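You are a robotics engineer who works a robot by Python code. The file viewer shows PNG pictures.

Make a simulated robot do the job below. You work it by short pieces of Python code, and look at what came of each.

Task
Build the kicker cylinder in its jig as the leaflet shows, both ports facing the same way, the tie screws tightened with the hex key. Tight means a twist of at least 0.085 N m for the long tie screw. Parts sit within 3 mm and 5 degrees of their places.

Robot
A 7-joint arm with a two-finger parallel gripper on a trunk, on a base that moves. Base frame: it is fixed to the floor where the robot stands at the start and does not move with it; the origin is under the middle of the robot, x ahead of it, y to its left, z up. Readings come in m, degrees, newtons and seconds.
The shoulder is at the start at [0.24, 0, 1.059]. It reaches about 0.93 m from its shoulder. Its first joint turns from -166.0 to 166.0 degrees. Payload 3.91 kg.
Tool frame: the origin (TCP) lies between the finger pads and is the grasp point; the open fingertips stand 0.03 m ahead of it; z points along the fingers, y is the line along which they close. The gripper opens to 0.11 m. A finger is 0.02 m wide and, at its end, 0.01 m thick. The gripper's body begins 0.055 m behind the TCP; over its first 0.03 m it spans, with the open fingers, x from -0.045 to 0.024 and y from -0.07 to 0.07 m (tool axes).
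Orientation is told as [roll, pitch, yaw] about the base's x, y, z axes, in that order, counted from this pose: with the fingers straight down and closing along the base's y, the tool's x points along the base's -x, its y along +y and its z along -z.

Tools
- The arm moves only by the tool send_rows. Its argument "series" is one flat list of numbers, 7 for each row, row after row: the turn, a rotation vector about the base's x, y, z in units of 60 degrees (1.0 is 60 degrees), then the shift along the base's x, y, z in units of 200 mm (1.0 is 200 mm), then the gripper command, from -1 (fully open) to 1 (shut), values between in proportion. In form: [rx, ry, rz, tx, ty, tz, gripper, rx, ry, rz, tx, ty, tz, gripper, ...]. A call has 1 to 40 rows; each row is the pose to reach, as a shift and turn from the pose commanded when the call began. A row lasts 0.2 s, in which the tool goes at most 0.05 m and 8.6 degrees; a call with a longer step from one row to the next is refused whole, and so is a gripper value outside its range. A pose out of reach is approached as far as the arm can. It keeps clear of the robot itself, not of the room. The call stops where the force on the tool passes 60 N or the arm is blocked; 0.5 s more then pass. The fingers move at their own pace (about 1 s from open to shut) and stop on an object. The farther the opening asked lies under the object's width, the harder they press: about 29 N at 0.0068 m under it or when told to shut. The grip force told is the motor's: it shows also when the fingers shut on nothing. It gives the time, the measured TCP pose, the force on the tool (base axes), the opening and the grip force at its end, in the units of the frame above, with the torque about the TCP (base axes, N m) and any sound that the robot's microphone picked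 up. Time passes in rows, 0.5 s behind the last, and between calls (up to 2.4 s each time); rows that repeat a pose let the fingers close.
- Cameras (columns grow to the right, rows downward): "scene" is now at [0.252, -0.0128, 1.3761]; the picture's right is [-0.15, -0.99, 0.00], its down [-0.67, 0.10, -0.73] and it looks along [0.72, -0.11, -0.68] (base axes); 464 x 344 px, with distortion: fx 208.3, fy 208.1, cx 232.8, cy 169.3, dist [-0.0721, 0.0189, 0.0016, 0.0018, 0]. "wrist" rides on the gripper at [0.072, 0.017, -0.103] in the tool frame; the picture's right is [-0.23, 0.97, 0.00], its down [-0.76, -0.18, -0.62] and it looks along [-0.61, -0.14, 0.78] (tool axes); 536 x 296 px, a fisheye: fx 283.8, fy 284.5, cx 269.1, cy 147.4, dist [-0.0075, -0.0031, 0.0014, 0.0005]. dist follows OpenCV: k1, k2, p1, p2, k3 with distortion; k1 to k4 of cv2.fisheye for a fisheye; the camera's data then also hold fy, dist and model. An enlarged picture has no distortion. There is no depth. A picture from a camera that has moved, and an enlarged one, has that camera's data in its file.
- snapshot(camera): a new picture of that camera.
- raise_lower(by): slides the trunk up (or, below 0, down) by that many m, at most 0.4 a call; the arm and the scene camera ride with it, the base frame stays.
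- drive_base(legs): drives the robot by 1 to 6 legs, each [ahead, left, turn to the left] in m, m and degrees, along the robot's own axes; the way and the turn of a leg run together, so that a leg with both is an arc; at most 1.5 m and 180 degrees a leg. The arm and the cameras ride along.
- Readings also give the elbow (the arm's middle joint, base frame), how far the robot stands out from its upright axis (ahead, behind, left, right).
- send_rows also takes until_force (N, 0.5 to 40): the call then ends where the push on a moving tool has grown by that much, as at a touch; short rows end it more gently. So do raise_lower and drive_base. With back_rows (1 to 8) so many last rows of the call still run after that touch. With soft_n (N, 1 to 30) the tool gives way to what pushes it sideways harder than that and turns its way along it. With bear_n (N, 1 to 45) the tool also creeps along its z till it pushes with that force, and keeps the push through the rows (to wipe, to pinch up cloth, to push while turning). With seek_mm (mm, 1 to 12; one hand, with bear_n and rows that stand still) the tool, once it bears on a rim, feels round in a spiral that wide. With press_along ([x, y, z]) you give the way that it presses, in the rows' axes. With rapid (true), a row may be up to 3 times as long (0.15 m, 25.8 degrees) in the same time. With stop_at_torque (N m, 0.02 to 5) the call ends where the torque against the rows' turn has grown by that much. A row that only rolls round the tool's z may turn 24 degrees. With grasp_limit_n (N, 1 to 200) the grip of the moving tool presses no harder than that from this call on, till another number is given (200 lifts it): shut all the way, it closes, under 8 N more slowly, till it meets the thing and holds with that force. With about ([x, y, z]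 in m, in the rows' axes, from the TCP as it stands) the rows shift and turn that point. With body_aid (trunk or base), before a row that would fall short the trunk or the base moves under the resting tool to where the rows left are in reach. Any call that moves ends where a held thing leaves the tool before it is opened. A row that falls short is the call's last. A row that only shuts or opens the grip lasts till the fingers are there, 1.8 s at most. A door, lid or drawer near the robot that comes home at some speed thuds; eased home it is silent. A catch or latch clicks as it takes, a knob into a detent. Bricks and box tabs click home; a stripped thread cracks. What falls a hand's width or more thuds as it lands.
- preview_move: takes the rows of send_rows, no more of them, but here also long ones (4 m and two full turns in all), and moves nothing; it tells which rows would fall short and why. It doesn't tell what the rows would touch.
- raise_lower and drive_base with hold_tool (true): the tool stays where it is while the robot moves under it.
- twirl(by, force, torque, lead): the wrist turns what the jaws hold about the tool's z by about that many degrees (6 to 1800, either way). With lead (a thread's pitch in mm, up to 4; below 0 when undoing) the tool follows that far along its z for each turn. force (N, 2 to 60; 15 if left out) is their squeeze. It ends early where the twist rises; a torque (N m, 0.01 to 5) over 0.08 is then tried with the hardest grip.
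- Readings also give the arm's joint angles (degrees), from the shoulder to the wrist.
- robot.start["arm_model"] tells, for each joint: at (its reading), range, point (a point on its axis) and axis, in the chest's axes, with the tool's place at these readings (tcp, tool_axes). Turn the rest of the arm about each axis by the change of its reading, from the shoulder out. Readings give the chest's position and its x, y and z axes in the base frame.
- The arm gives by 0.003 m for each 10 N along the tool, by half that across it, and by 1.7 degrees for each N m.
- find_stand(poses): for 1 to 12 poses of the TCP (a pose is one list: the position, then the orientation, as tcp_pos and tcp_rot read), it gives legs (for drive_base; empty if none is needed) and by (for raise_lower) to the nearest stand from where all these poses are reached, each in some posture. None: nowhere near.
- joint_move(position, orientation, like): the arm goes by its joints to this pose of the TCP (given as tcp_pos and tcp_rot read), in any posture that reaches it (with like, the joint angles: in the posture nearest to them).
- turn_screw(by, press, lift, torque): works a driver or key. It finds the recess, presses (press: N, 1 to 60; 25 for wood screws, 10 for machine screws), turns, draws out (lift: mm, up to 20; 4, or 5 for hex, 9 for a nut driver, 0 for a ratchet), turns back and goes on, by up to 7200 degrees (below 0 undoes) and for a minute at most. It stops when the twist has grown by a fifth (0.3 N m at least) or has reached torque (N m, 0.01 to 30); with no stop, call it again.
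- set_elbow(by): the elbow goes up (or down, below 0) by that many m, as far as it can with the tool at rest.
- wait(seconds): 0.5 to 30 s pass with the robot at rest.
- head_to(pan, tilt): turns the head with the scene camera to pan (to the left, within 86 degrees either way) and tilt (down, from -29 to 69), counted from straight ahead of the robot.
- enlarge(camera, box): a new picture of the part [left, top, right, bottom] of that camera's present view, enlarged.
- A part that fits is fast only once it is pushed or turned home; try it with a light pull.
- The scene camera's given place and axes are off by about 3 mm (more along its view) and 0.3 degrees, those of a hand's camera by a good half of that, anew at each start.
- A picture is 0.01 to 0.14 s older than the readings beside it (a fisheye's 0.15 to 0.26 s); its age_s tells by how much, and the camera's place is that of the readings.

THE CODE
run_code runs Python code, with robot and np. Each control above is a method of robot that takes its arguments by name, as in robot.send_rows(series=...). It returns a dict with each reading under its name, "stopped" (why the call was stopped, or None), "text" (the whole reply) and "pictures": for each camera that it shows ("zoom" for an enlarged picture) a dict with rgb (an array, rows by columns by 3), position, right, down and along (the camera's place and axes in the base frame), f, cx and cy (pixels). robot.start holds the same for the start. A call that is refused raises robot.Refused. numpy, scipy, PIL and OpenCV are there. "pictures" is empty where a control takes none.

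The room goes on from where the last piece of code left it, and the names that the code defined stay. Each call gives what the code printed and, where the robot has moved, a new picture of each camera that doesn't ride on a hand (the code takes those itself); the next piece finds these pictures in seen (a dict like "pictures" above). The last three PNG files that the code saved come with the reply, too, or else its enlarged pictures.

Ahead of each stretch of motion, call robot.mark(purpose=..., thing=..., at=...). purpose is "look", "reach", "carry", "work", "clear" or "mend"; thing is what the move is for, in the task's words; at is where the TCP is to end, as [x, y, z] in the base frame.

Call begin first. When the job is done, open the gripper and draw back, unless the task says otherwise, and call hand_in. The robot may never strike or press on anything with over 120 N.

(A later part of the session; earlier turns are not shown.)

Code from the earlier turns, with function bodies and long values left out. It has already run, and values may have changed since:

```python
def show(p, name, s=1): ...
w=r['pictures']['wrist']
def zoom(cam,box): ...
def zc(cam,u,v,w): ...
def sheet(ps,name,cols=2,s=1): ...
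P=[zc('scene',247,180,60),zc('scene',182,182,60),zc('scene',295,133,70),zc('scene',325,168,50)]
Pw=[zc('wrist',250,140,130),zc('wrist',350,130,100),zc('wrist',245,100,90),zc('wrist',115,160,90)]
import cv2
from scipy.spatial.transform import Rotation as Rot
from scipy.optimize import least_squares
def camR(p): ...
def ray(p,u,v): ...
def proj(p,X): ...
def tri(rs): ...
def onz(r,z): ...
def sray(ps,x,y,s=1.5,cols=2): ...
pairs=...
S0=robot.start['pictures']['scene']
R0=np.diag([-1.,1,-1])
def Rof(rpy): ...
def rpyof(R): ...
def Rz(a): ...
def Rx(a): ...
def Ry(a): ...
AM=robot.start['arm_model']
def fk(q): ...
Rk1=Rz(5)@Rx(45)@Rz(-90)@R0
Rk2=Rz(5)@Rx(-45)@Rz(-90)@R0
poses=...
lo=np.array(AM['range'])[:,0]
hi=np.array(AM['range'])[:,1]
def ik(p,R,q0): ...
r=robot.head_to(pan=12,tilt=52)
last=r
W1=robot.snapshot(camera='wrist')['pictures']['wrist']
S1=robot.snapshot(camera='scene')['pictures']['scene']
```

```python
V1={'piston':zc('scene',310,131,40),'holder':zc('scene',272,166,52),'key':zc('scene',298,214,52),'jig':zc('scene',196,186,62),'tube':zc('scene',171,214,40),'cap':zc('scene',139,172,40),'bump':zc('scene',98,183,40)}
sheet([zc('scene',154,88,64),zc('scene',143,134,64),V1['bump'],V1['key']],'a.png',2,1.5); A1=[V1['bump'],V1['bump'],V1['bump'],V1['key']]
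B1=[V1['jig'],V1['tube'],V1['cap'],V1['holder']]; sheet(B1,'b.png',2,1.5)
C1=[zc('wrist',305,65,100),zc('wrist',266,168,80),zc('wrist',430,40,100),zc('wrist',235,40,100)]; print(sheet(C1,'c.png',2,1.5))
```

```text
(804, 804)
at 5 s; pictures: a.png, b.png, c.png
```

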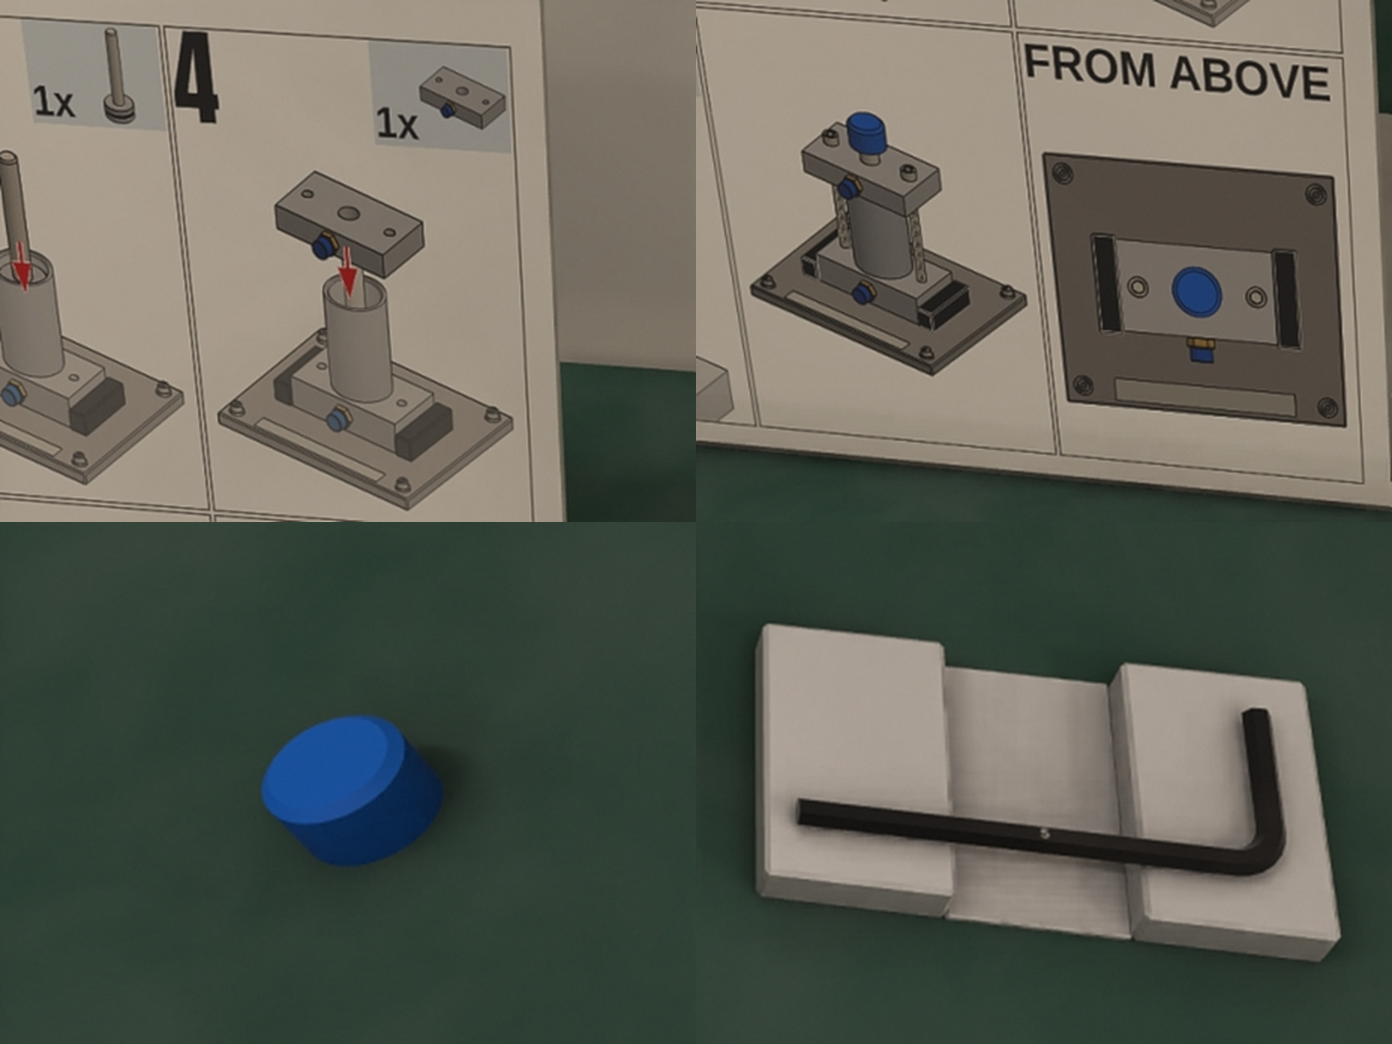

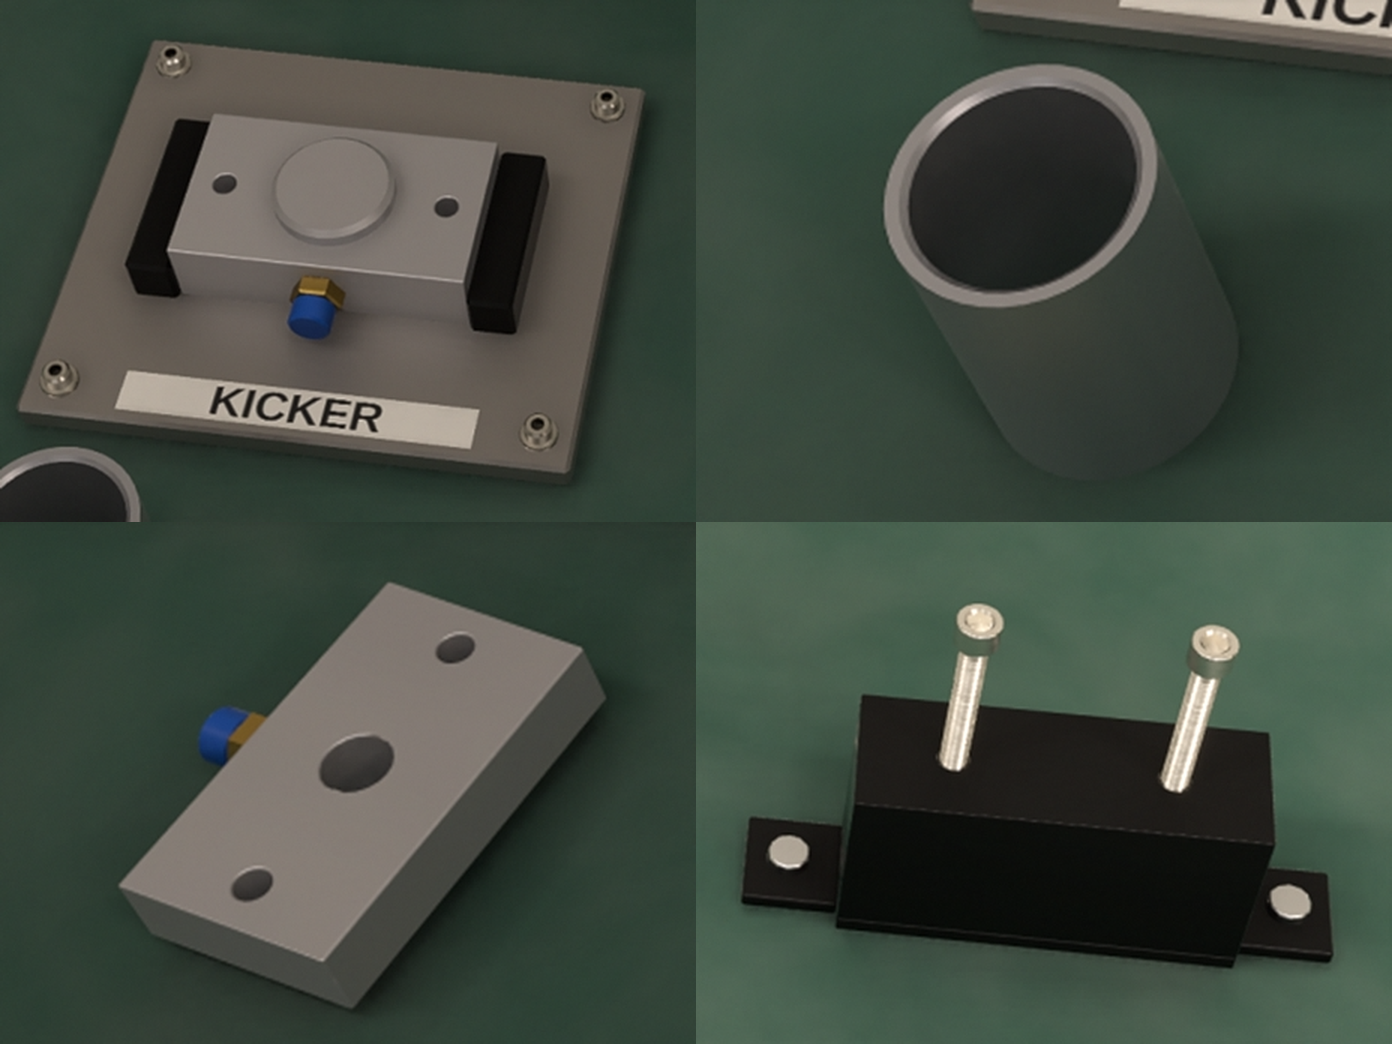

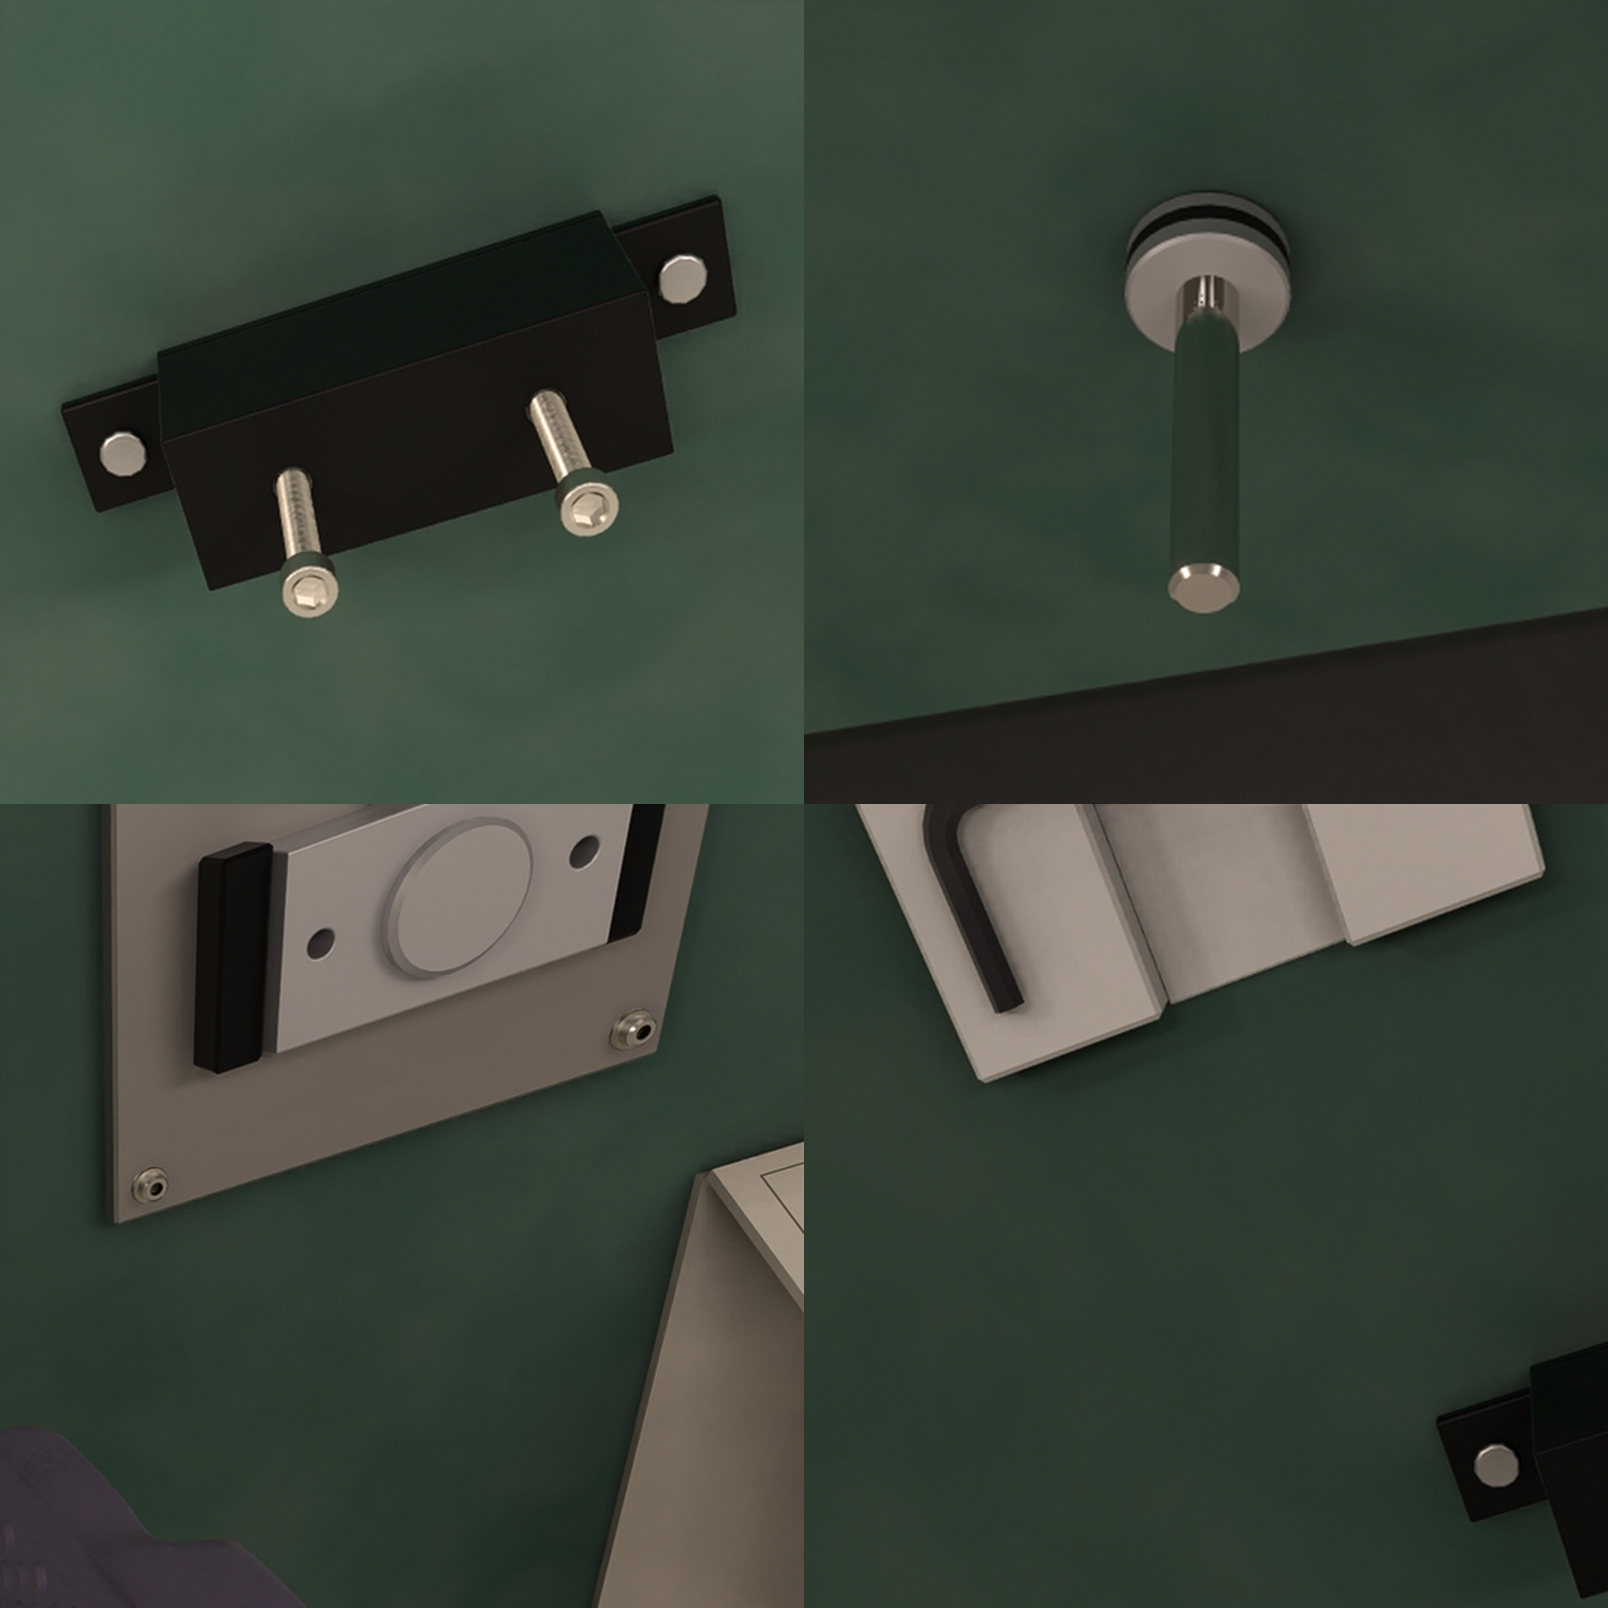

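```python
OBS=[]  # (name, view, cam, pic, u, v)
def spx(ps,x,y,s=1.5,cols=2):
    H,W=ps[0]['rgb'].shape[:2]; W=int(W*s);H=int(H*s)
    k=int(y//H)*cols+int(x//W)
    return ps[k],((x%W)+.5)/s-.5,((y%H)+.5)/s-.5
def add(view,ps,d,s=1.5,cols=2):
    for n,xy in d.items():
        p,u,v=spx(ps,*xy,s=s,cols=cols); OBS.append((n,view,'scene' if view[0]=='s' else 'wrist',p,u,v))
add('s0',P,{k:v[0] for k,v in pairs.items() if k not in('restFR','keyshort','restBR')})
add('w0',Pw,{k:v[1] for k,v in pairs.items() if k not in('restFR','keyshort','restBR')})
add('s0',P,{'rod':(432,570),'scrL':(305,802),'scrR':(417,786),'hbL':(193,983),'hbR':(445,942),'bump':(825,369),'keytip':(920,842),'keyshort':(1155,708),'hL':(286,895),'hR':(393,878)})
add('s1',B1,{'holeL':(224.5,183.5),'holeR':(446,206.5),'boss':(333,184),'tubeTop':(1021,186),'capC':(356.5,762.5),'capN':(252,883.5),'capF':(455,647),'plFL':(18,410),'plFR':(570,473),'plBL':(154,40),'plBR':(644,90),'labFL':(128,371),'labFL2':(115,409),'blkFL':(167,250),'blkFR':(464,281),'scrL':(980,621),'scrR':(1215,643),'hbL':(788,851),'hbR':(1290,902),'hL':(954,759),'hR':(1175,781)})
add('s1',A1,{'bump':(332,765),'keytip':(798,811),'keyshort':(1255,712)})
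add('w1',C1,{'holeL':(584,851),'holeR':(321,943),'boss':(466,898),'plBL':(657,1051),'plBR':(118,1223),'scrL':(589,509),'scrR':(310,591),'hbL':(683,279),'hbR':(123,454),'rod':(1203,593),'keyshort':(1010,1007),'hL':(545,407),'hR':(292,484)})
def bundle(verbose=True,priors={}):
    from collections import Counter
    cnt=Counter(o[0] for o in OBS); names=[n for n in cnt if cnt[n]>1]
    obs=[o for o in OBS if o[0] in names]; views=sorted(set(o[1] for o in obs))
    X0=np.array([tri([ray(o[3],o[4],o[5]) for o in obs if o[0]==n])[0] for n in names])
    Rs=np.array([camR(o[3]) for o in obs]); Cs=np.array([o[3]['position'] for o in obs])
    D=np.array([Rs[i].T@ray(o[3],o[4],o[5])[1] for i,o in enumerate(obs)])
    ni=np.array([names.index(o[0]) for o in obs]); vi=np.array([views.index(o[1]) for o in obs]); ci=np.array([0 if o[2]=='scene' else 1 for o in obs])
    nv=len(views)
    def un(x): return x[:12].reshape(2,6),x[12:12+6*nv].reshape(-1,6),X0+x[12+6*nv:].reshape(-1,3)*1e-3
    def res(x):
        c,v,X=un(x); e=c[ci]+v[vi]
        q=np.einsum('nji,nj->ni',Rs,X[ni]-Cs)-e[:,:3]*1e-3
        q=Rot.from_rotvec(np.radians(e[:,3:])).inv().apply(q); q/=np.linalg.norm(q,axis=1)[:,None]
        pr=[(X[names.index(n)]-m)/s for n,(m,s) in priors.items()]
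        return np.r_[((q-D)/0.0006).ravel(),(c/np.array([[3,3,4,.3,.3,.3],[1.7,1.7,2.5,.17,.17,.17]])).ravel(),(v/np.array([.4,.4,.4,.05,.05,.05])).ravel(),np.ravel(pr)]
    s=least_squares(res,np.zeros(12+6*nv+3*len(names)),loss='soft_l1',f_scale=2)
    c,v,X=un(s.x); rr=np.linalg.norm(s.fun[:3*len(obs)].reshape(-1,3),axis=1)
    if verbose:
        print('cams',c); 
        for n,x in zip(names,X): print(n,x,np.round(rr[ni==names.index(n)],1))
    return dict(zip(names,X)),c,dict(zip(views,v))
PT,CE,VE=bundle(); print(VE)
```

```text
cams [[-1.7505 -0.8716  3.4979  0.3396 -0.0118 -0.1582]
 [ 0.2862 -0.0622  0.2411 -0.057  -0.1532  0.1379]]
holeL [ 0.7907 -0.1166  0.8812] [1.1 0.3 0.4 0.7]
holeR [ 0.7962 -0.174   0.8813] [0.6 0.6 0.7 0.3]
boss [ 0.7933 -0.145   0.8862] [0.3 1.2 1.8 0.9]
tubeTop [ 0.6777 -0.126   0.9121] [0.5 0.3 0.2]
capC [0.7955 0.0344 0.872 ] [0.4 0.3 0.2]
capN [0.767  0.039  0.8718] [0.9 0.6 0.1]
capF [0.8239 0.0298 0.8721] [0.8 0.7 0.3]
plFL [ 0.7288 -0.0818  0.8589] [1.9 1.2 0.5]
plFR [ 0.7421 -0.22    0.8586] [0.7 0.1 0.7]
plBL [ 0.8458 -0.0708  0.8609] [0.4 0.3 0.6 0.3]
plBR [ 0.8587 -0.2085  0.8612] [0.4 0.4 0.9 0.5]
labFL [ 0.7438 -0.1052  0.8614] [0.7 0.4 0.1]
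labFL2 [ 0.7333 -0.106   0.8612] [0.8 0.8 0.7]
blkFL [ 0.7686 -0.1099  0.881 ] [0.8 0.6 0.3]
blkFR [ 0.7762 -0.1848  0.8806] [0.7 0.5 0.2]
rod [ 1.0587 -0.4605  0.9425] [0.1 0. ]
scrL [ 0.8812 -0.333   0.9431] [0.2 0.2 0.2]
scrR [ 0.8856 -0.3804  0.9431] [0.2 0.3 0.1]
hbL [ 0.8783 -0.3001  0.8603] [0.2 0.5 0.3]
hbR [ 0.8885 -0.4133  0.8612] [1.1 0.7 0.4]
bump [0.731  0.1439 0.8679] [0.2 0.2]
keytip [ 0.742  -0.3913  0.8673] [0.9 0.6]
keyshort [ 0.7826 -0.4791  0.8691] [0.4 0.4 0.1]
hL [ 0.881  -0.3332  0.8993] [0.7 0.4 0.3]
hR [ 0.8855 -0.3806  0.8992] [0.4 0.5 0.2]
{'s0': array([ 0.1317, -0.034 ,  0.179 ,  0.0155,  0.0176, -0.0085]), 's1': array([-0.1631,  0.0186, -0.1449, -0.0071, -0.0179,  0.0042]), 'w0': array([ 0.0196, -0.0751, -0.2978,  0.012 ,  0.0174, -0.0212]), 'w1': array([-0.0038,  0.0716,  0.3053, -0.017 , -0.0306,  0.0335])}
at 5 s; pictures: none, as the robot has not moved
```

```python
def fix(p,cam):
    e=CE[0 if cam[0]=='s' else 1]; R=camR(p); q=dict(p)
    q['position']=np.array(p['position'])+R@e[:3]*1e-3
    R=R@Rot.from_rotvec(np.radians(e[3:])).as_matrix(); q['right'],q['down'],q['along']=R.T
    return q
def fray(cam,ps,x,y,s=1.5,cols=2):
    p,u,v=spx(ps,x,y,s,cols); return ray(fix(p,cam),u,v)
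def circ(pts):
    pts=np.array(pts)[:,:2]; A=np.c_[2*pts,np.ones(len(pts))]; s=np.linalg.lstsq(A,(pts**2).sum(1),rcond=None)[0]
    return s[:2],2*np.sqrt(s[2]+s[0]**2+s[1]**2)
print('tube OD',circ([onz(fray('s',B1,*a),.9121) for a in[(884,207),(1050,64),(1158,163),(995,307)]]))
print('tube ID',circ([onz(fray('s',B1,*a),.911) for a in[(908,208),(1045,86),(1137,170),(1000,291)]]))
for z in(.850,.853,.856): print('tube bottom',z,circ([onz(fray('s',B1,*a),z) for a in[(1238,345),(1190,443),(1095,479),(1020,452)]]))
for z in(.862,.865,.868): print('piston',z,circ([onz(fray('w',C1,*a),z) for a in[(1125,292),(1208,231),(1291,292),(1245,350),(1170,351)]]))
print('rod',circ([onz(fray('w',C1,*a),.941) for a in[(1168,588),(1204,562),(1240,588)]]))
print('cap hole',circ([onz(fray('s',B1,*a),.872) for a in[(319,770),(366,732),(394,754),(348,793)]]))
print('cap hole2',circ([onz(fray('s',B1,*a),.872) for a in[(231,888),(257,865),(273,879),(247,902)]]))
print('cap corners',[onz(fray('s',B1,*a),.872) for a in[(119,885),(390,582),(582,648),(324,962)]])
print('head',circ([onz(fray('w',C1,*a),.9431) for a in[(281,591),(339,591),(310,565),(310,617)]]))
print('bump',circ([onz(fray('s',A1,*a),.866) for a in[(261,788),(358,715),(405,752),(308,824)]]))
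print('rest',[onz(fray('s',A1,*a),.866) for a in[(766,624),(943,644),(1124,664),(1304,683),(1339,938),(1143,919),(952,896),(766,875)]])
print('key',[onz(fray('s',A1,*a),.8685) for a in[(798,811),(1044,838),(1230,860),(1270,825),(1255,712)]])
print(W1['position'],camR(W1).T, last['tcp_pos'])
t,Rr,_=fk(last['joint angles']); ca=np.array(last['chest axes']).T; print(np.array(last['chest position'])+ca@t)
```

```text
tube OD (array([ 0.6784, -0.1263]), np.float64(0.03793040648143762))
tube ID (array([ 0.6783, -0.1262]), np.float64(0.031894283291035795))
tube bottom 0.85 (array([ 0.6793, -0.1256]), np.float64(0.037627783705691184))
tube bottom 0.853 (array([ 0.6782, -0.1267]), np.float64(0.03740695447056112))
tube bottom 0.856 (array([ 0.677 , -0.1279]), np.float64(0.03718612523550052))
piston 0.862 (array([ 1.0615, -0.4608]), np.float64(0.031883211605748536))
piston 0.865 (array([ 1.0589, -0.4602]), np.float64(0.031649390898094695))
piston 0.868 (array([ 1.0564, -0.4596]), np.float64(0.03141557019040731))
rod (array([ 1.0588, -0.46  ]), np.float64(0.012193230840731433))
cap hole (array([0.7956, 0.0339]), np.float64(0.013434587465116566))
cap hole2 (array([0.7671, 0.0385]), np.float64(0.0075272681173795385))
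cap corners [array([0.7617, 0.0609, 0.872 ]), array([0.8361, 0.049 , 0.872 ]), array([0.8292, 0.0066, 0.872 ]), array([0.7547, 0.0179, 0.872 ])]
head (array([ 0.8854, -0.3802]), np.float64(0.009760496338043797))
bump (array([0.7314, 0.1444]), np.float64(0.024097010332530172))
rest [array([ 0.7833, -0.382 ,  0.866 ]), array([ 0.7866, -0.418 ,  0.866 ]), array([ 0.79  , -0.4543,  0.866 ]), array([ 0.7936, -0.4902,  0.866 ]), array([ 0.739, -0.495,  0.866]), array([ 0.7347, -0.4584,  0.866 ]), array([ 0.7314, -0.4224,  0.866 ]), array([ 0.7278, -0.3869,  0.866 ])]
key [array([ 0.7414, -0.3916,  0.8685]), array([ 0.7462, -0.4388,  0.8685]), array([ 0.7494, -0.4741,  0.8685]), array([ 0.7587, -0.4819,  0.8685]), array([ 0.7832, -0.4795,  0.8685])]
[ 0.7197 -0.3778  1.2713] [[ 0.216   0.9764 -0.0006]
 [ 0.7634 -0.1685  0.6236]
 [ 0.6088 -0.1351 -0.7817]] [0.7919, -0.395, 1.1669]
[ 0.7926 -0.3952  1.1679]
at 5 s; pictures: none, as the robot has not moved
```

```python
from scipy.spatial.transform import Slerp
class St: pass
st=St(); st.p=np.array([0.7921,-0.3948,1.1677]); st.R=Rof([0,0,0.5]); st.g=-1.0
def G(w): return float(np.clip(1-2*w/0.11,-1,1))
CAMT=np.array([0.072,0.017,-0.103])
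def brief(r):
    keys=['stopped','time_s','tcp_pos','tcp_rot','wrist_force','ft_torque','gripper_width','grasp_force','joint angles']
    skip=set(keys)|{'text','pictures','elbow','trunk travel left (down, up)','robot x, y, heading','stands out','chest position','chest axes','head pan, tilt'}
    print(' | '.join(f'{k}: {r[k]}' for k in keys if k in r),{k:v for k,v in r.items() if k not in skip})
def row(p,R,g):
    return [*(np.degrees(Rot.from_matrix(R@st.R.T).as_rotvec())/60),*((np.array(p)-st.p)/0.2),g]
def plan(wps,v=0.04,w=7.5,rnd=0.03,ramp=3):
    ps=[st.p];Rs=[st.R];gs=[st.g]
    for wp in wps:
        ps.append(np.array(wp[0],float)); Rs.append(wp[1] if len(wp)>1 and wp[1] is not None else Rs[-1]); gs.append(wp[2] if len(wp)>2 and wp[2] is not None else gs[-1])
    T=[0]
    for i in range(1,len(ps)):
        T.append(T[-1]+max(np.linalg.norm(ps[i]-ps[i-1])/v,np.degrees(Rot.from_matrix(Rs[i]@Rs[i-1].T).magnitude())/w,1e-3))
    T=np.array(T);ps=np.array(ps);sl=Slerp(T,Rot.from_matrix(Rs))
    lin=lambda t:np.array([np.interp(t,T,ps[:,k]) for k in range(3)])
    def pos(t):
        for i in range(1,len(T)-1):
            h=min(rnd/v,(T[i]-T[i-1])/2,(T[i+1]-T[i])/2)
            if abs(t-T[i])<h:
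                s=(t-T[i]+h)/(2*h); return (1-s)**2*lin(T[i]-h)+2*s*(1-s)*ps[i]+s*s*lin(T[i]+h)
        return lin(t)
    n=1
    while True:
        sp=np.array([min(1,(k+1)/ramp,(n-k)/ramp) for k in range(n)])
        if sp.sum()>=T[-1]-1e-9: break
        n+=1
    ts=np.minimum(np.cumsum(sp)/sp.sum()*T[-1],T[-1])
    return [(pos(t),sl(t).as_matrix(),float(np.interp(t,T,gs))) for t in ts]
def ser(rows): return [float(x) for rw in rows for x in row(*rw)]
def fkpos(r):
    t,Rr,_=fk(r['joint angles']); ca=np.array(r['chest axes']).T; return np.array(r['chest position'])+ca@t
LOG=[]
def send(rows,**kw):
    global last
    r=robot.send_rows(series=ser(rows),**kw); last=r; brief(r)
    st.p,st.R,st.g=np.array(rows[-1][0],float),rows[-1][1],rows[-1][2]
    if r['stopped'] or 'bear_n' in kw or 'soft_n' in kw:
        st.p=np.array(r['tcp_pos']); print('  (command re-read from the measured pose)')
    else: print('  meas-cmd mm',np.round(1000*(np.array(r['tcp_pos'])-st.p),1),'fk-cmd',np.round(1000*(fkpos(r)-st.p),1))
    LOG.append((st.p.copy(),r)); return r
def go(wps,v=0.04,w=7.5,rnd=0.03,**kw): return send(plan(wps,v,w,rnd),**kw)
def prev(wps,**k): 
    rows=plan(wps,**k); r=robot.preview_move(series=ser(rows)); print(len(rows),r['text'])
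def mark(purpose,thing,at): robot.mark(purpose=purpose,thing=thing,at=[float(x) for x in at])
def snap(cam='wrist'): return robot.snapshot(camera=cam)['pictures'][cam]
def zat(cam,X,w,base=None):
    b=base or snap(cam); u,v=proj(fix(b,cam),X)[0]; H,W=b['rgb'].shape[:2]
    h=w*0.75 if cam=='scene' else w
    u=np.clip(u,w/2,W-w/2); v=np.clip(v,h/2,H-h/2)
    return zoom(cam,[u-w/2,v-h/2,u+w/2,v+h/2])
YAW=5.5; RD=Rof([0,0,YAW])
tube=np.array([0.6783,-0.1262,0.912])
wp=[([tube[0]+0.01,tube[1]-0.025,1.03],RD,G(0.075)),([tube[0],tube[1],0.97],RD,G(0.07))]
prev(wp)
mark('reach','cylinder tube',[tube[0],tube[1],0.905])
r=go(wp)
W2=snap(); show(W2,'a.png',2); print(W2['position']-st.R@CAMT-st.p)
C2=[zat('wrist',tube,110,W2),zat('wrist',PT['boss'],110,W2),zat('wrist',PT['capC'],90,W2),zat('wrist',PT['boss'],200,W2)]; sheet(C2,'b.png',2,1.5)
```

```text
12 every row is in reach
stopped: None | time_s: 7.5 | tcp_pos: [0.6795, -0.1259, 0.9705] | tcp_rot: [-0.3, 0.2, 5.8] | wrist_force: [-0.1, 0.4, -0.3] | ft_torque: [0.0, 0.02, 0.0] | gripper_width: 0.07 | grasp_force: 0.1 | joint angles: [26.9, 106.1, -72.4, 139.1, -66.1, 89.2, -70.6] {"joints allow a turn about the tool's z of": [250.0, -110.0]}
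  meas-cmd mm [1.2 0.3 0.5] fk-cmd [-0.1  0.4  0.6]
[-0.0004  0.0017  0.0022]
at 8 s; pictures: scene, a.png, b.png
```

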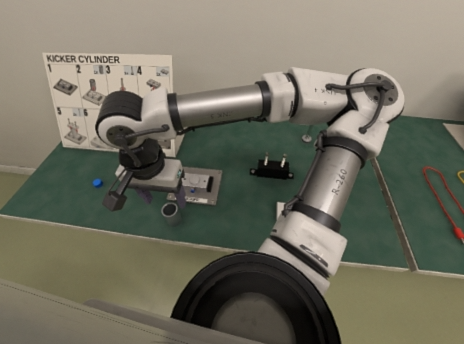

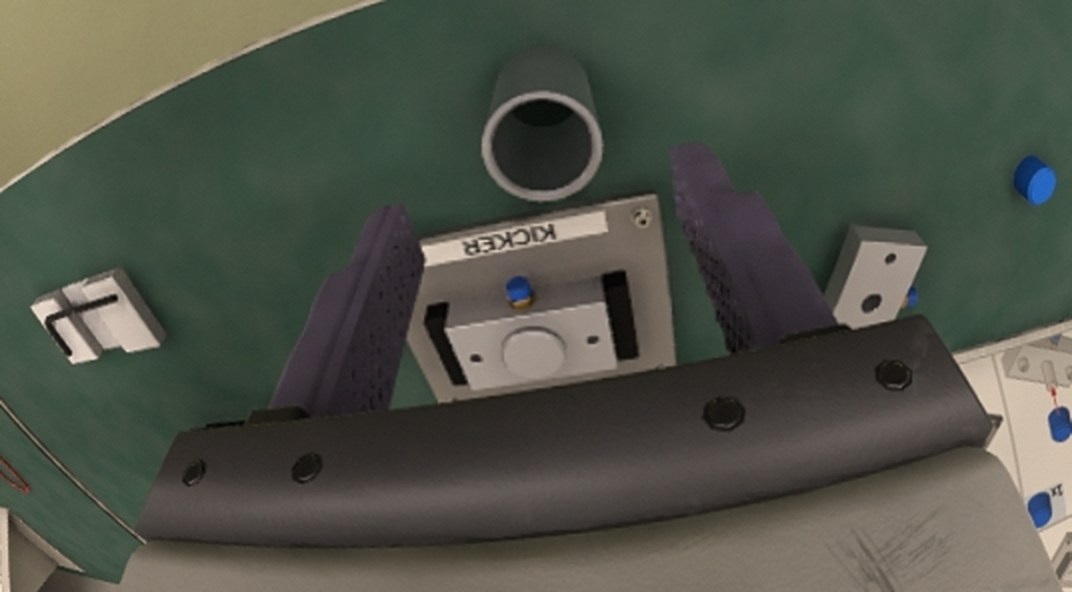

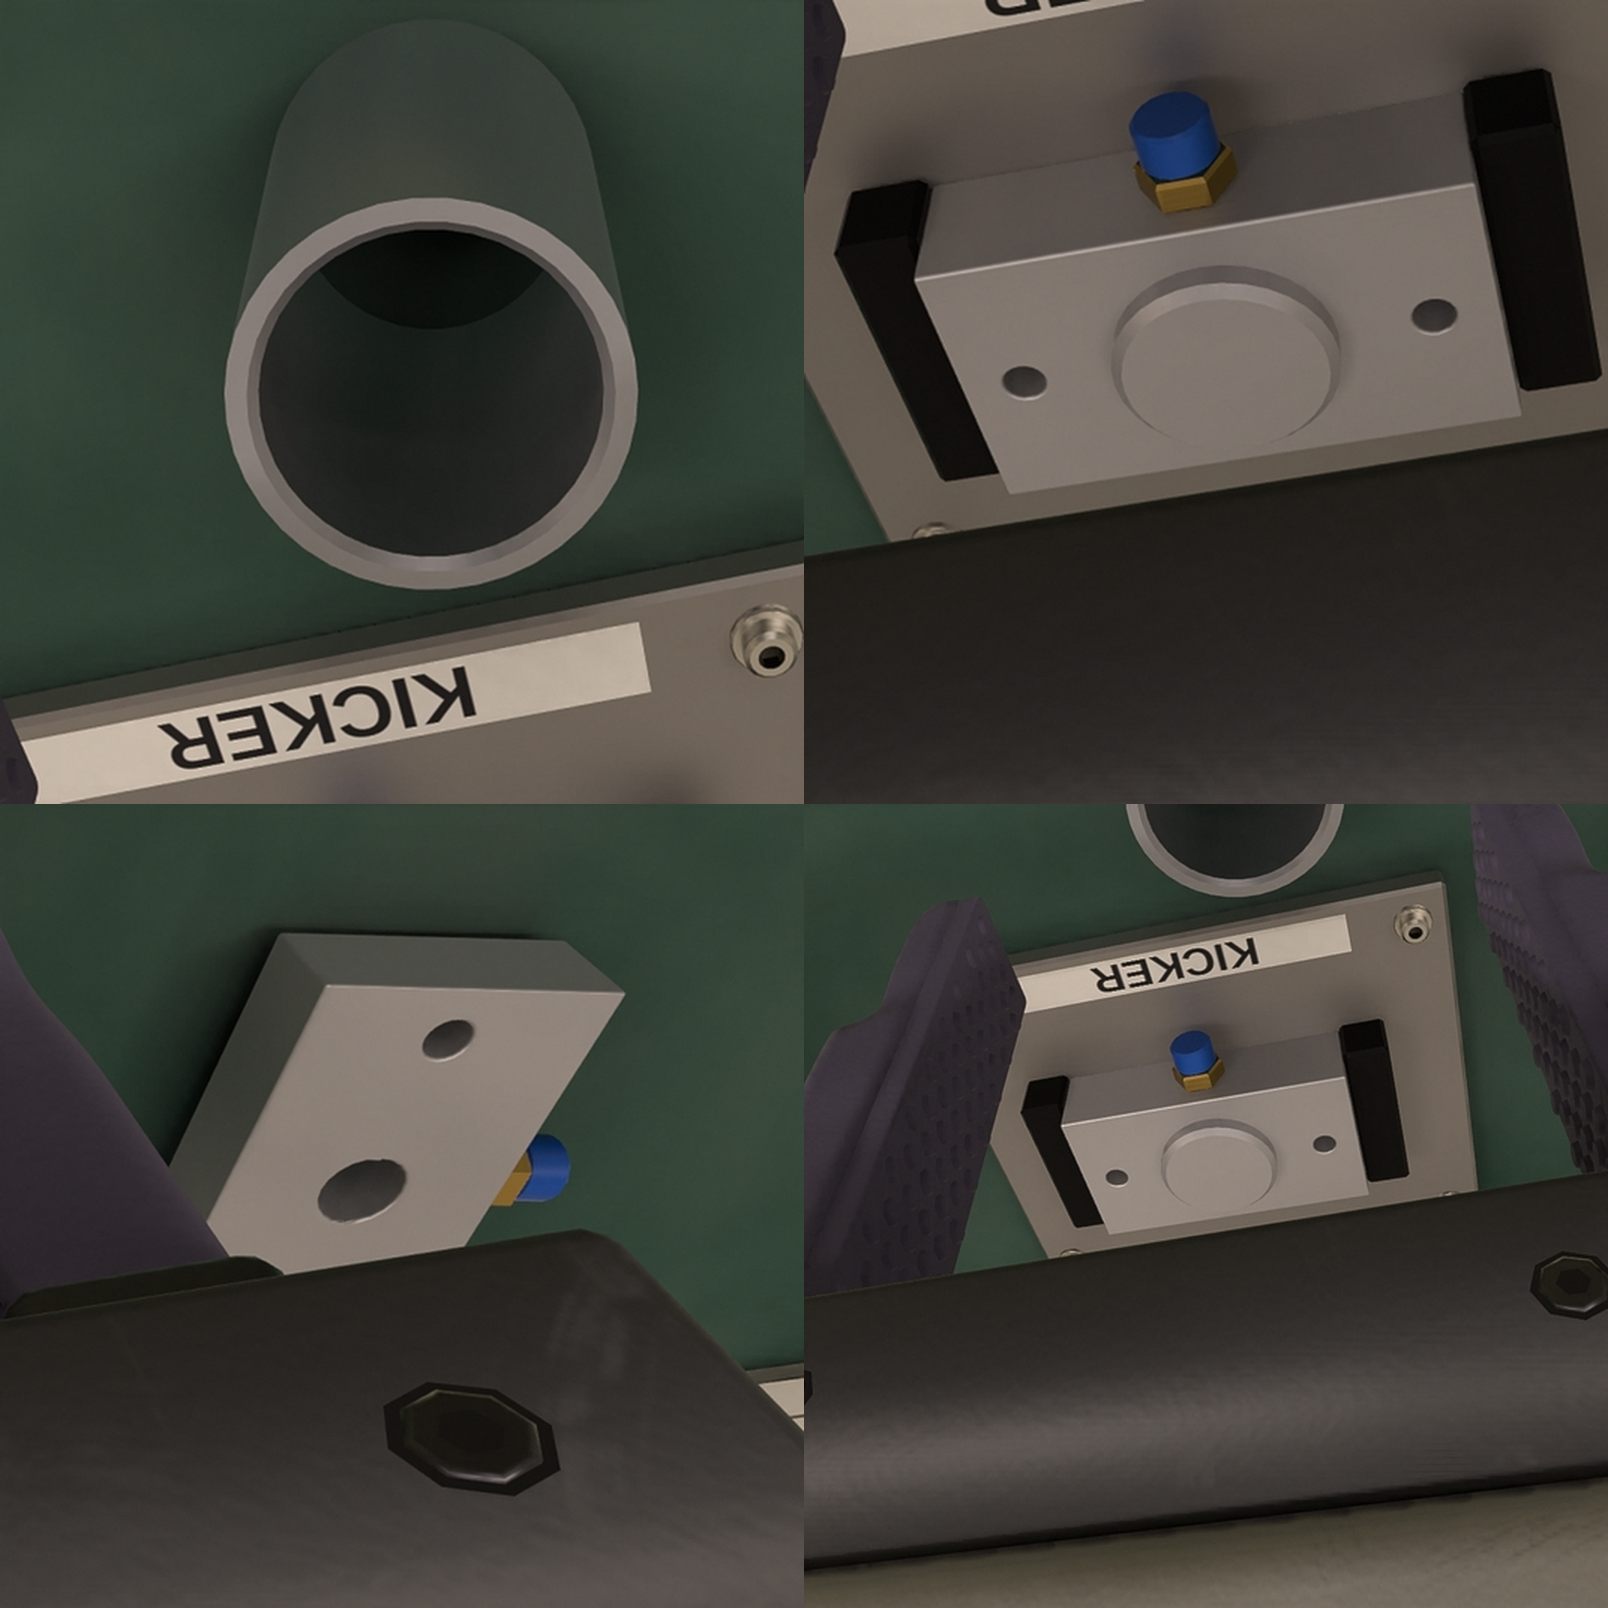

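```python
add('w2',C2,{'holeL':(1434,315),'holeR':(1024,382.5),'blkFL':(1474,183),'blkFR':(915,280),'labFL':(651,691),'labFL2':(639,622),'capC':(362,1191),'capN':(448,1039),'plFL':(1444,882)})
PT,CE,VE=bundle(); print(VE)
print('tube',circ([onz(fray('w',C2,*a),.912) for a in[(225,393),(431,197),(638,393),(431,590)]]))
print('boss',circ([onz(fray('w',C2,*a),.886) for a in[(1121,375),(1222,299),(1331,370),(1228,447)]]))
Rc=camR(W2); 
RCT=np.array([[-0.23,0.97,0],[-0.76,-0.18,-0.62],[-0.61,-0.14,0.78]]).T
for Wp,rp in[(w,[-0.1,0,0.1]),(W1,[0,0,.5]),(W2,[-.3,.2,5.8])]: print((Rof(rp).T@camR(Wp)).T.ravel())
```

```text
cams [[-2.7549 -0.4914  1.8395  0.2089 -0.0324 -0.0818]
 [-0.7727 -0.3824 -0.3195  0.0693 -0.0163  0.1682]]
holeL [ 0.7894 -0.1151  0.8797] [1.1 0.3 0.7 0.6 0.3]
holeR [ 0.795  -0.1726  0.8795] [0.6 0.6 0.7 0.5 0.1]
boss [ 0.792  -0.1436  0.8846] [0.2 1.3 1.8 0.9]
tubeTop [ 0.6759 -0.1246  0.9114] [0.  0.2 0.3]
capC [0.7942 0.0362 0.8709] [0.5 0.3 0.4 0.4]
capN [0.7657 0.0408 0.8707] [1.  0.6 0.5 0.2]
capF [0.8226 0.0316 0.8709] [0.7 0.7 0.4]
plFL [ 0.7271 -0.0801  0.8579] [1.9 1.1 0.5 0.2]
plFR [ 0.7408 -0.2187  0.8568] [0.8 0.3 0.9]
plBL [ 0.8445 -0.0691  0.8594] [0.6 0.3 0.8 0.5]
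plBR [ 0.8579 -0.2072  0.859 ] [0.4 0.4 1.1 0.6]
labFL [ 0.7423 -0.1035  0.8602] [0.9 0.3 0.3 0.4]
labFL2 [ 0.7317 -0.1044  0.86  ] [0.7 0.9 0.8 0. ]
blkFL [ 0.7671 -0.1083  0.8796] [0.7 0.9 0.5 0.3]
blkFR [ 0.775  -0.1835  0.8788] [0.6 0.4 0.4 0.3]
rod [ 1.0599 -0.4608  0.9392] [0.6 0.3]
scrL [ 0.8809 -0.3325  0.9406] [0.2 0.4 0.3]
scrR [ 0.8855 -0.3803  0.9405] [0.3 0.5 0.2]
hbL [ 0.8777 -0.2993  0.8578] [0.2 0.4 0.2]
hbR [ 0.8881 -0.4132  0.8582] [1.  0.7 0.4]
bump [0.7294 0.1459 0.8673] [0.2 0.2]
keytip [ 0.7408 -0.3909  0.8649] [1.3 0.9]
keyshort [ 0.7817 -0.4794  0.8662] [0.3 0.5 0.5]
hL [ 0.8806 -0.3327  0.8967] [0.8 0.5 0.3]
hR [ 0.8852 -0.3803  0.8965] [0.4 0.5 0.2]
{'s0': array([ 0.1225, -0.022 ,  0.1024,  0.0129,  0.0141, -0.0096]), 's1': array([-0.1693,  0.0132, -0.0841, -0.0073, -0.015 ,  0.0073]), 'w0': array([ 0.4957, -0.4656, -0.4156,  0.0551,  0.0786,  0.0029]), 'w1': array([ 0.0694, -0.032 ,  0.5609, -0.0125, -0.0358,  0.0303]), 'w2': array([-0.7127,  0.4828, -0.0994, -0.0314, -0.0309, -0.0192])}
tube (array([ 0.6755, -0.1238]), np.float64(0.03767122370654407))
boss (array([ 0.7901, -0.1426]), np.float64(0.027954677492210967))
[-0.2293  0.9734 -0.001  -0.7606 -0.1798 -0.6238 -0.6074 -0.1422  0.7816]
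[-0.2245  0.9745  0.0006 -0.7619 -0.1751 -0.6236 -0.6076 -0.1404  0.7817]
[-0.2289  0.9735 -0.0009 -0.7597 -0.1792 -0.6251 -0.6087 -0.1424  0.7805]
at 8 s; pictures: none, as the robot has not moved
```

```python
RCT=Rot.from_matrix([Rof(rp).T@camR(Wp) for Wp,rp in[(w,[-0.1,0,0.1]),(W1,[0,0,.5]),(W2,[-.3,.2,5.8])]]).mean().as_matrix()
CT=CAMT.copy()
def tp(p):
    q=dict(p); q['position']=CT; q['right'],q['down'],q['along']=RCT.T; return q
def draw(p,pts,col=(255,0,0),s=1.5,img=None,r=2):
    im=img if img is not None else cv2.resize(p['rgb'],None,fx=s,fy=s,interpolation=cv2.INTER_CUBIC)
    for u,v in proj(p,pts):
        cv2.circle(im,(int(round(((u+.5)*s-.5)*16)),int(round(((v+.5)*s-.5)*16))),int(r*16),col,-1,cv2.LINE_AA,4)
    return im
def gam(im,g=0.6): return (255*(im/255.)**g).astype(np.uint8)
F2=[zoom('wrist',[160,90,230,160]),zoom('wrist',[315,60,385,130])]
pts=[[x,y,z] for x in(-.01,0,.01) for y in(-.035,.035) for z in(.03,.02,.01,0)]
sheet([gam(draw(tp(p),pts)) for p in F2],'a.png',2)
```

```text
at 8 s; pictures: a.png
```

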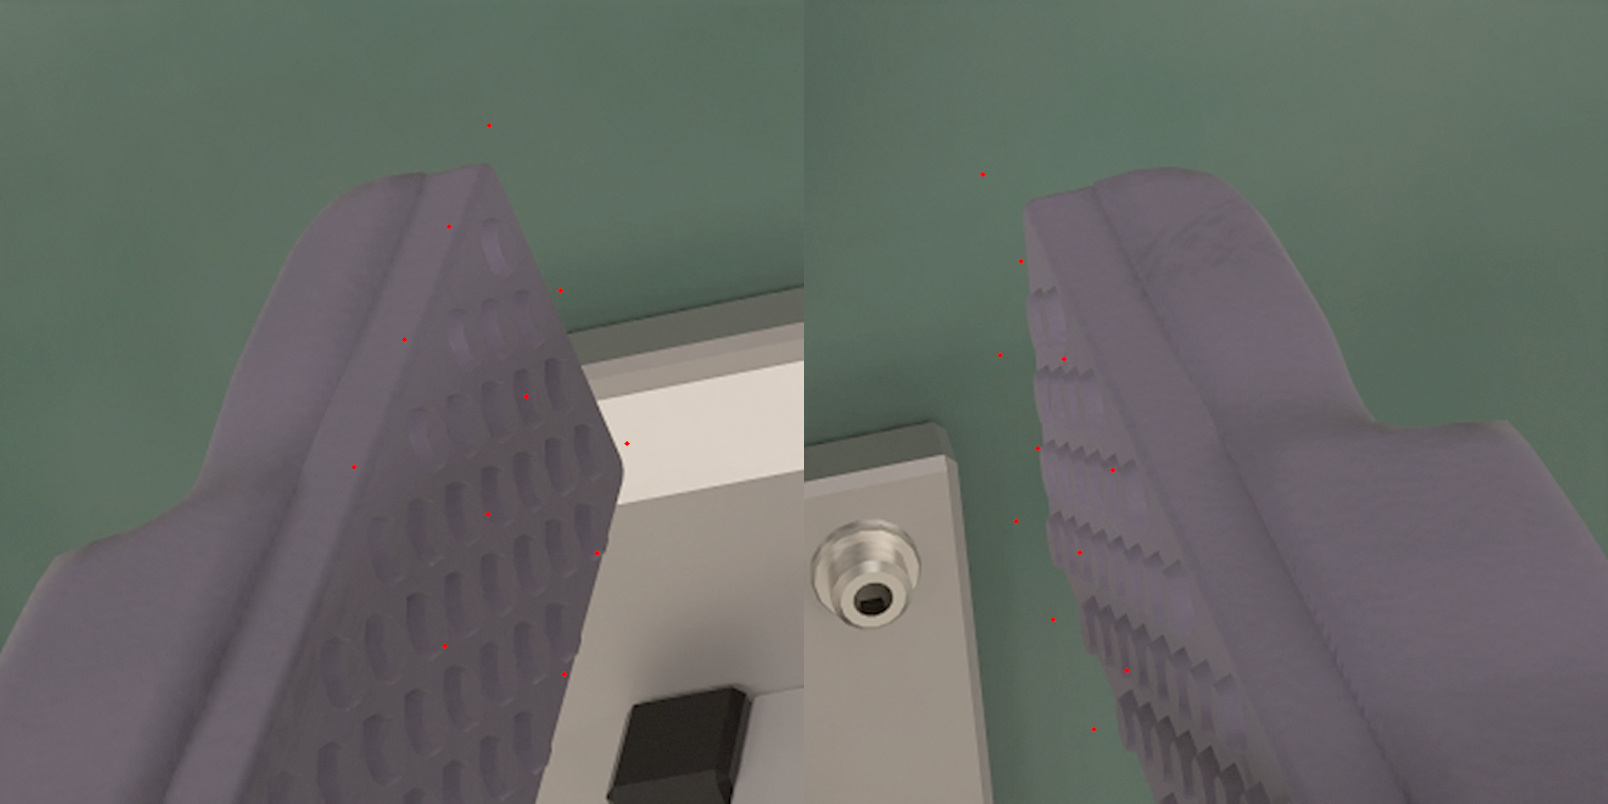

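```python
def tray(ps,x,y,s=1.5,cols=2):
    p,u,v=spx(ps,x,y,s,cols); return ray(tp(p),u,v)
for z in(.028,.03,.032): print(z,[onz(tray(F2,*a),z)*1000 for a in[(490,163),(625,470),(1023,206)]])
def ony(r,y):
    o,d=r; return o+d*(y-o[1])/d[1]
print('edges',[ony(tray(F2,*a),-.0348)*1000 for a in[(490,163),(400,362),(300,620),(228,795),(625,470),(590,590),(537,800)]])
# fit of a level circle of known diameter, in tool axes
def fitc(rays,D,n=np.array([0,0,1.]),z0=0.05):
    def f(c):
        out=[]
        for o,d in rays:
            X=o+d*((c-o)@n)/(d@n); out.append(np.linalg.norm(X-c)-D/2)
        return np.array(out)*1000
    c0=np.mean([onz(r_,z0) for r_ in rays],axis=0); s=least_squares(f,c0); return s.x,np.round(s.fun,2)
print(fitc([tray(C2,*a) for a in[(225,393),(431,197),(638,393),(431,590)]],.038))
print(fitc([tray(C2,*a) for a in[(258,393),(431,229),(604,393),(431,556)]],.032))
print(fitc([tray(C2,*a) for a in[(431,18),(320,66),(545,66),(588,150),(275,150)]],.038,z0=.12))
print('mount from bundle, tool axes',RCT@CE[1][:3],RCT@CE[1][3:])
```

```text
0.028 [array([  8.9063, -34.9587,  28.    ]), array([-10.4207, -34.9172,  28.    ]), array([ 8.8278, 36.517 , 28.    ])]
0.03 [array([  7.943, -35.752,  30.   ]), array([-11.6791, -35.7098,  30.    ]), array([ 7.8633, 36.8149, 30.    ])]
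0.032 [array([  6.9798, -36.5452,  32.    ]), array([-12.9374, -36.5024,  32.    ]), array([ 6.8988, 37.1129, 32.    ])]
edges [array([  9.099 , -34.8   ,  27.5999]), array([  9.9287, -34.8   ,   8.1608]), array([  9.8579, -34.8   , -10.4937]), array([ 10.0332, -34.8   , -21.2079]), array([-10.2347, -34.8   ,  27.7044]), array([ -9.9942, -34.8   ,  16.7241]), array([-10.3143, -34.8   ,   0.8991])]
(array([0.0006, 0.0019, 0.0614]), array([-0.04,  0.05, -0.04,  0.04]))
(array([0.0004, 0.0018, 0.0631]), array([ 0.03, -0.03,  0.03, -0.02]))
(array([-0.0009,  0.002 ,  0.1267]), array([ 0.03, -0.05,  0.01, -0.01,  0.03]))
mount from bundle, tool axes [ 0.6609 -0.6391 -0.0106] [-0.1056  0.0466  0.1415]
at 8 s; pictures: none, as the robot has not moved
```

```python
CT=CAMT+np.array([0.0005,-0.00075,0])
pg=st.p+st.R@np.array([0.0011,0.0011,0]); pg[2]=0.902
mark('reach','cylinder tube',pg)
rows=plan([(pg,RD,G(0.052))],v=0.025); rows+=[(pg,RD,1.0)]
r=send(rows)
W3=snap(); C3=[zoom('wrist',[190,70,370,250]),zc('scene',171,214,60)]; show(W3,'a.png',2); sheet(C3,'b.png',2,1.5)
```

```text
stopped: None | time_s: 9.9 | tcp_pos: [0.6782, -0.1269, 0.9017] | tcp_rot: [-0.2, 0.1, 5.5] | wrist_force: [-0.4, 0.3, -0.8] | ft_torque: [0.01, -0.02, -0.02] | gripper_width: 0.0374 | grasp_force: 28.5 | joint angles: [25.7, 102.5, -84.3, 142.5, -77.7, 83.6, -68.3] {"joints allow a turn about the tool's z of": [240.0, -100.0]}
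  meas-cmd mm [ 1.1 -1.7 -0.3] fk-cmd [ 0.5 -0.4 -0.5]
at 10 s; pictures: scene, a.png, b.png
```

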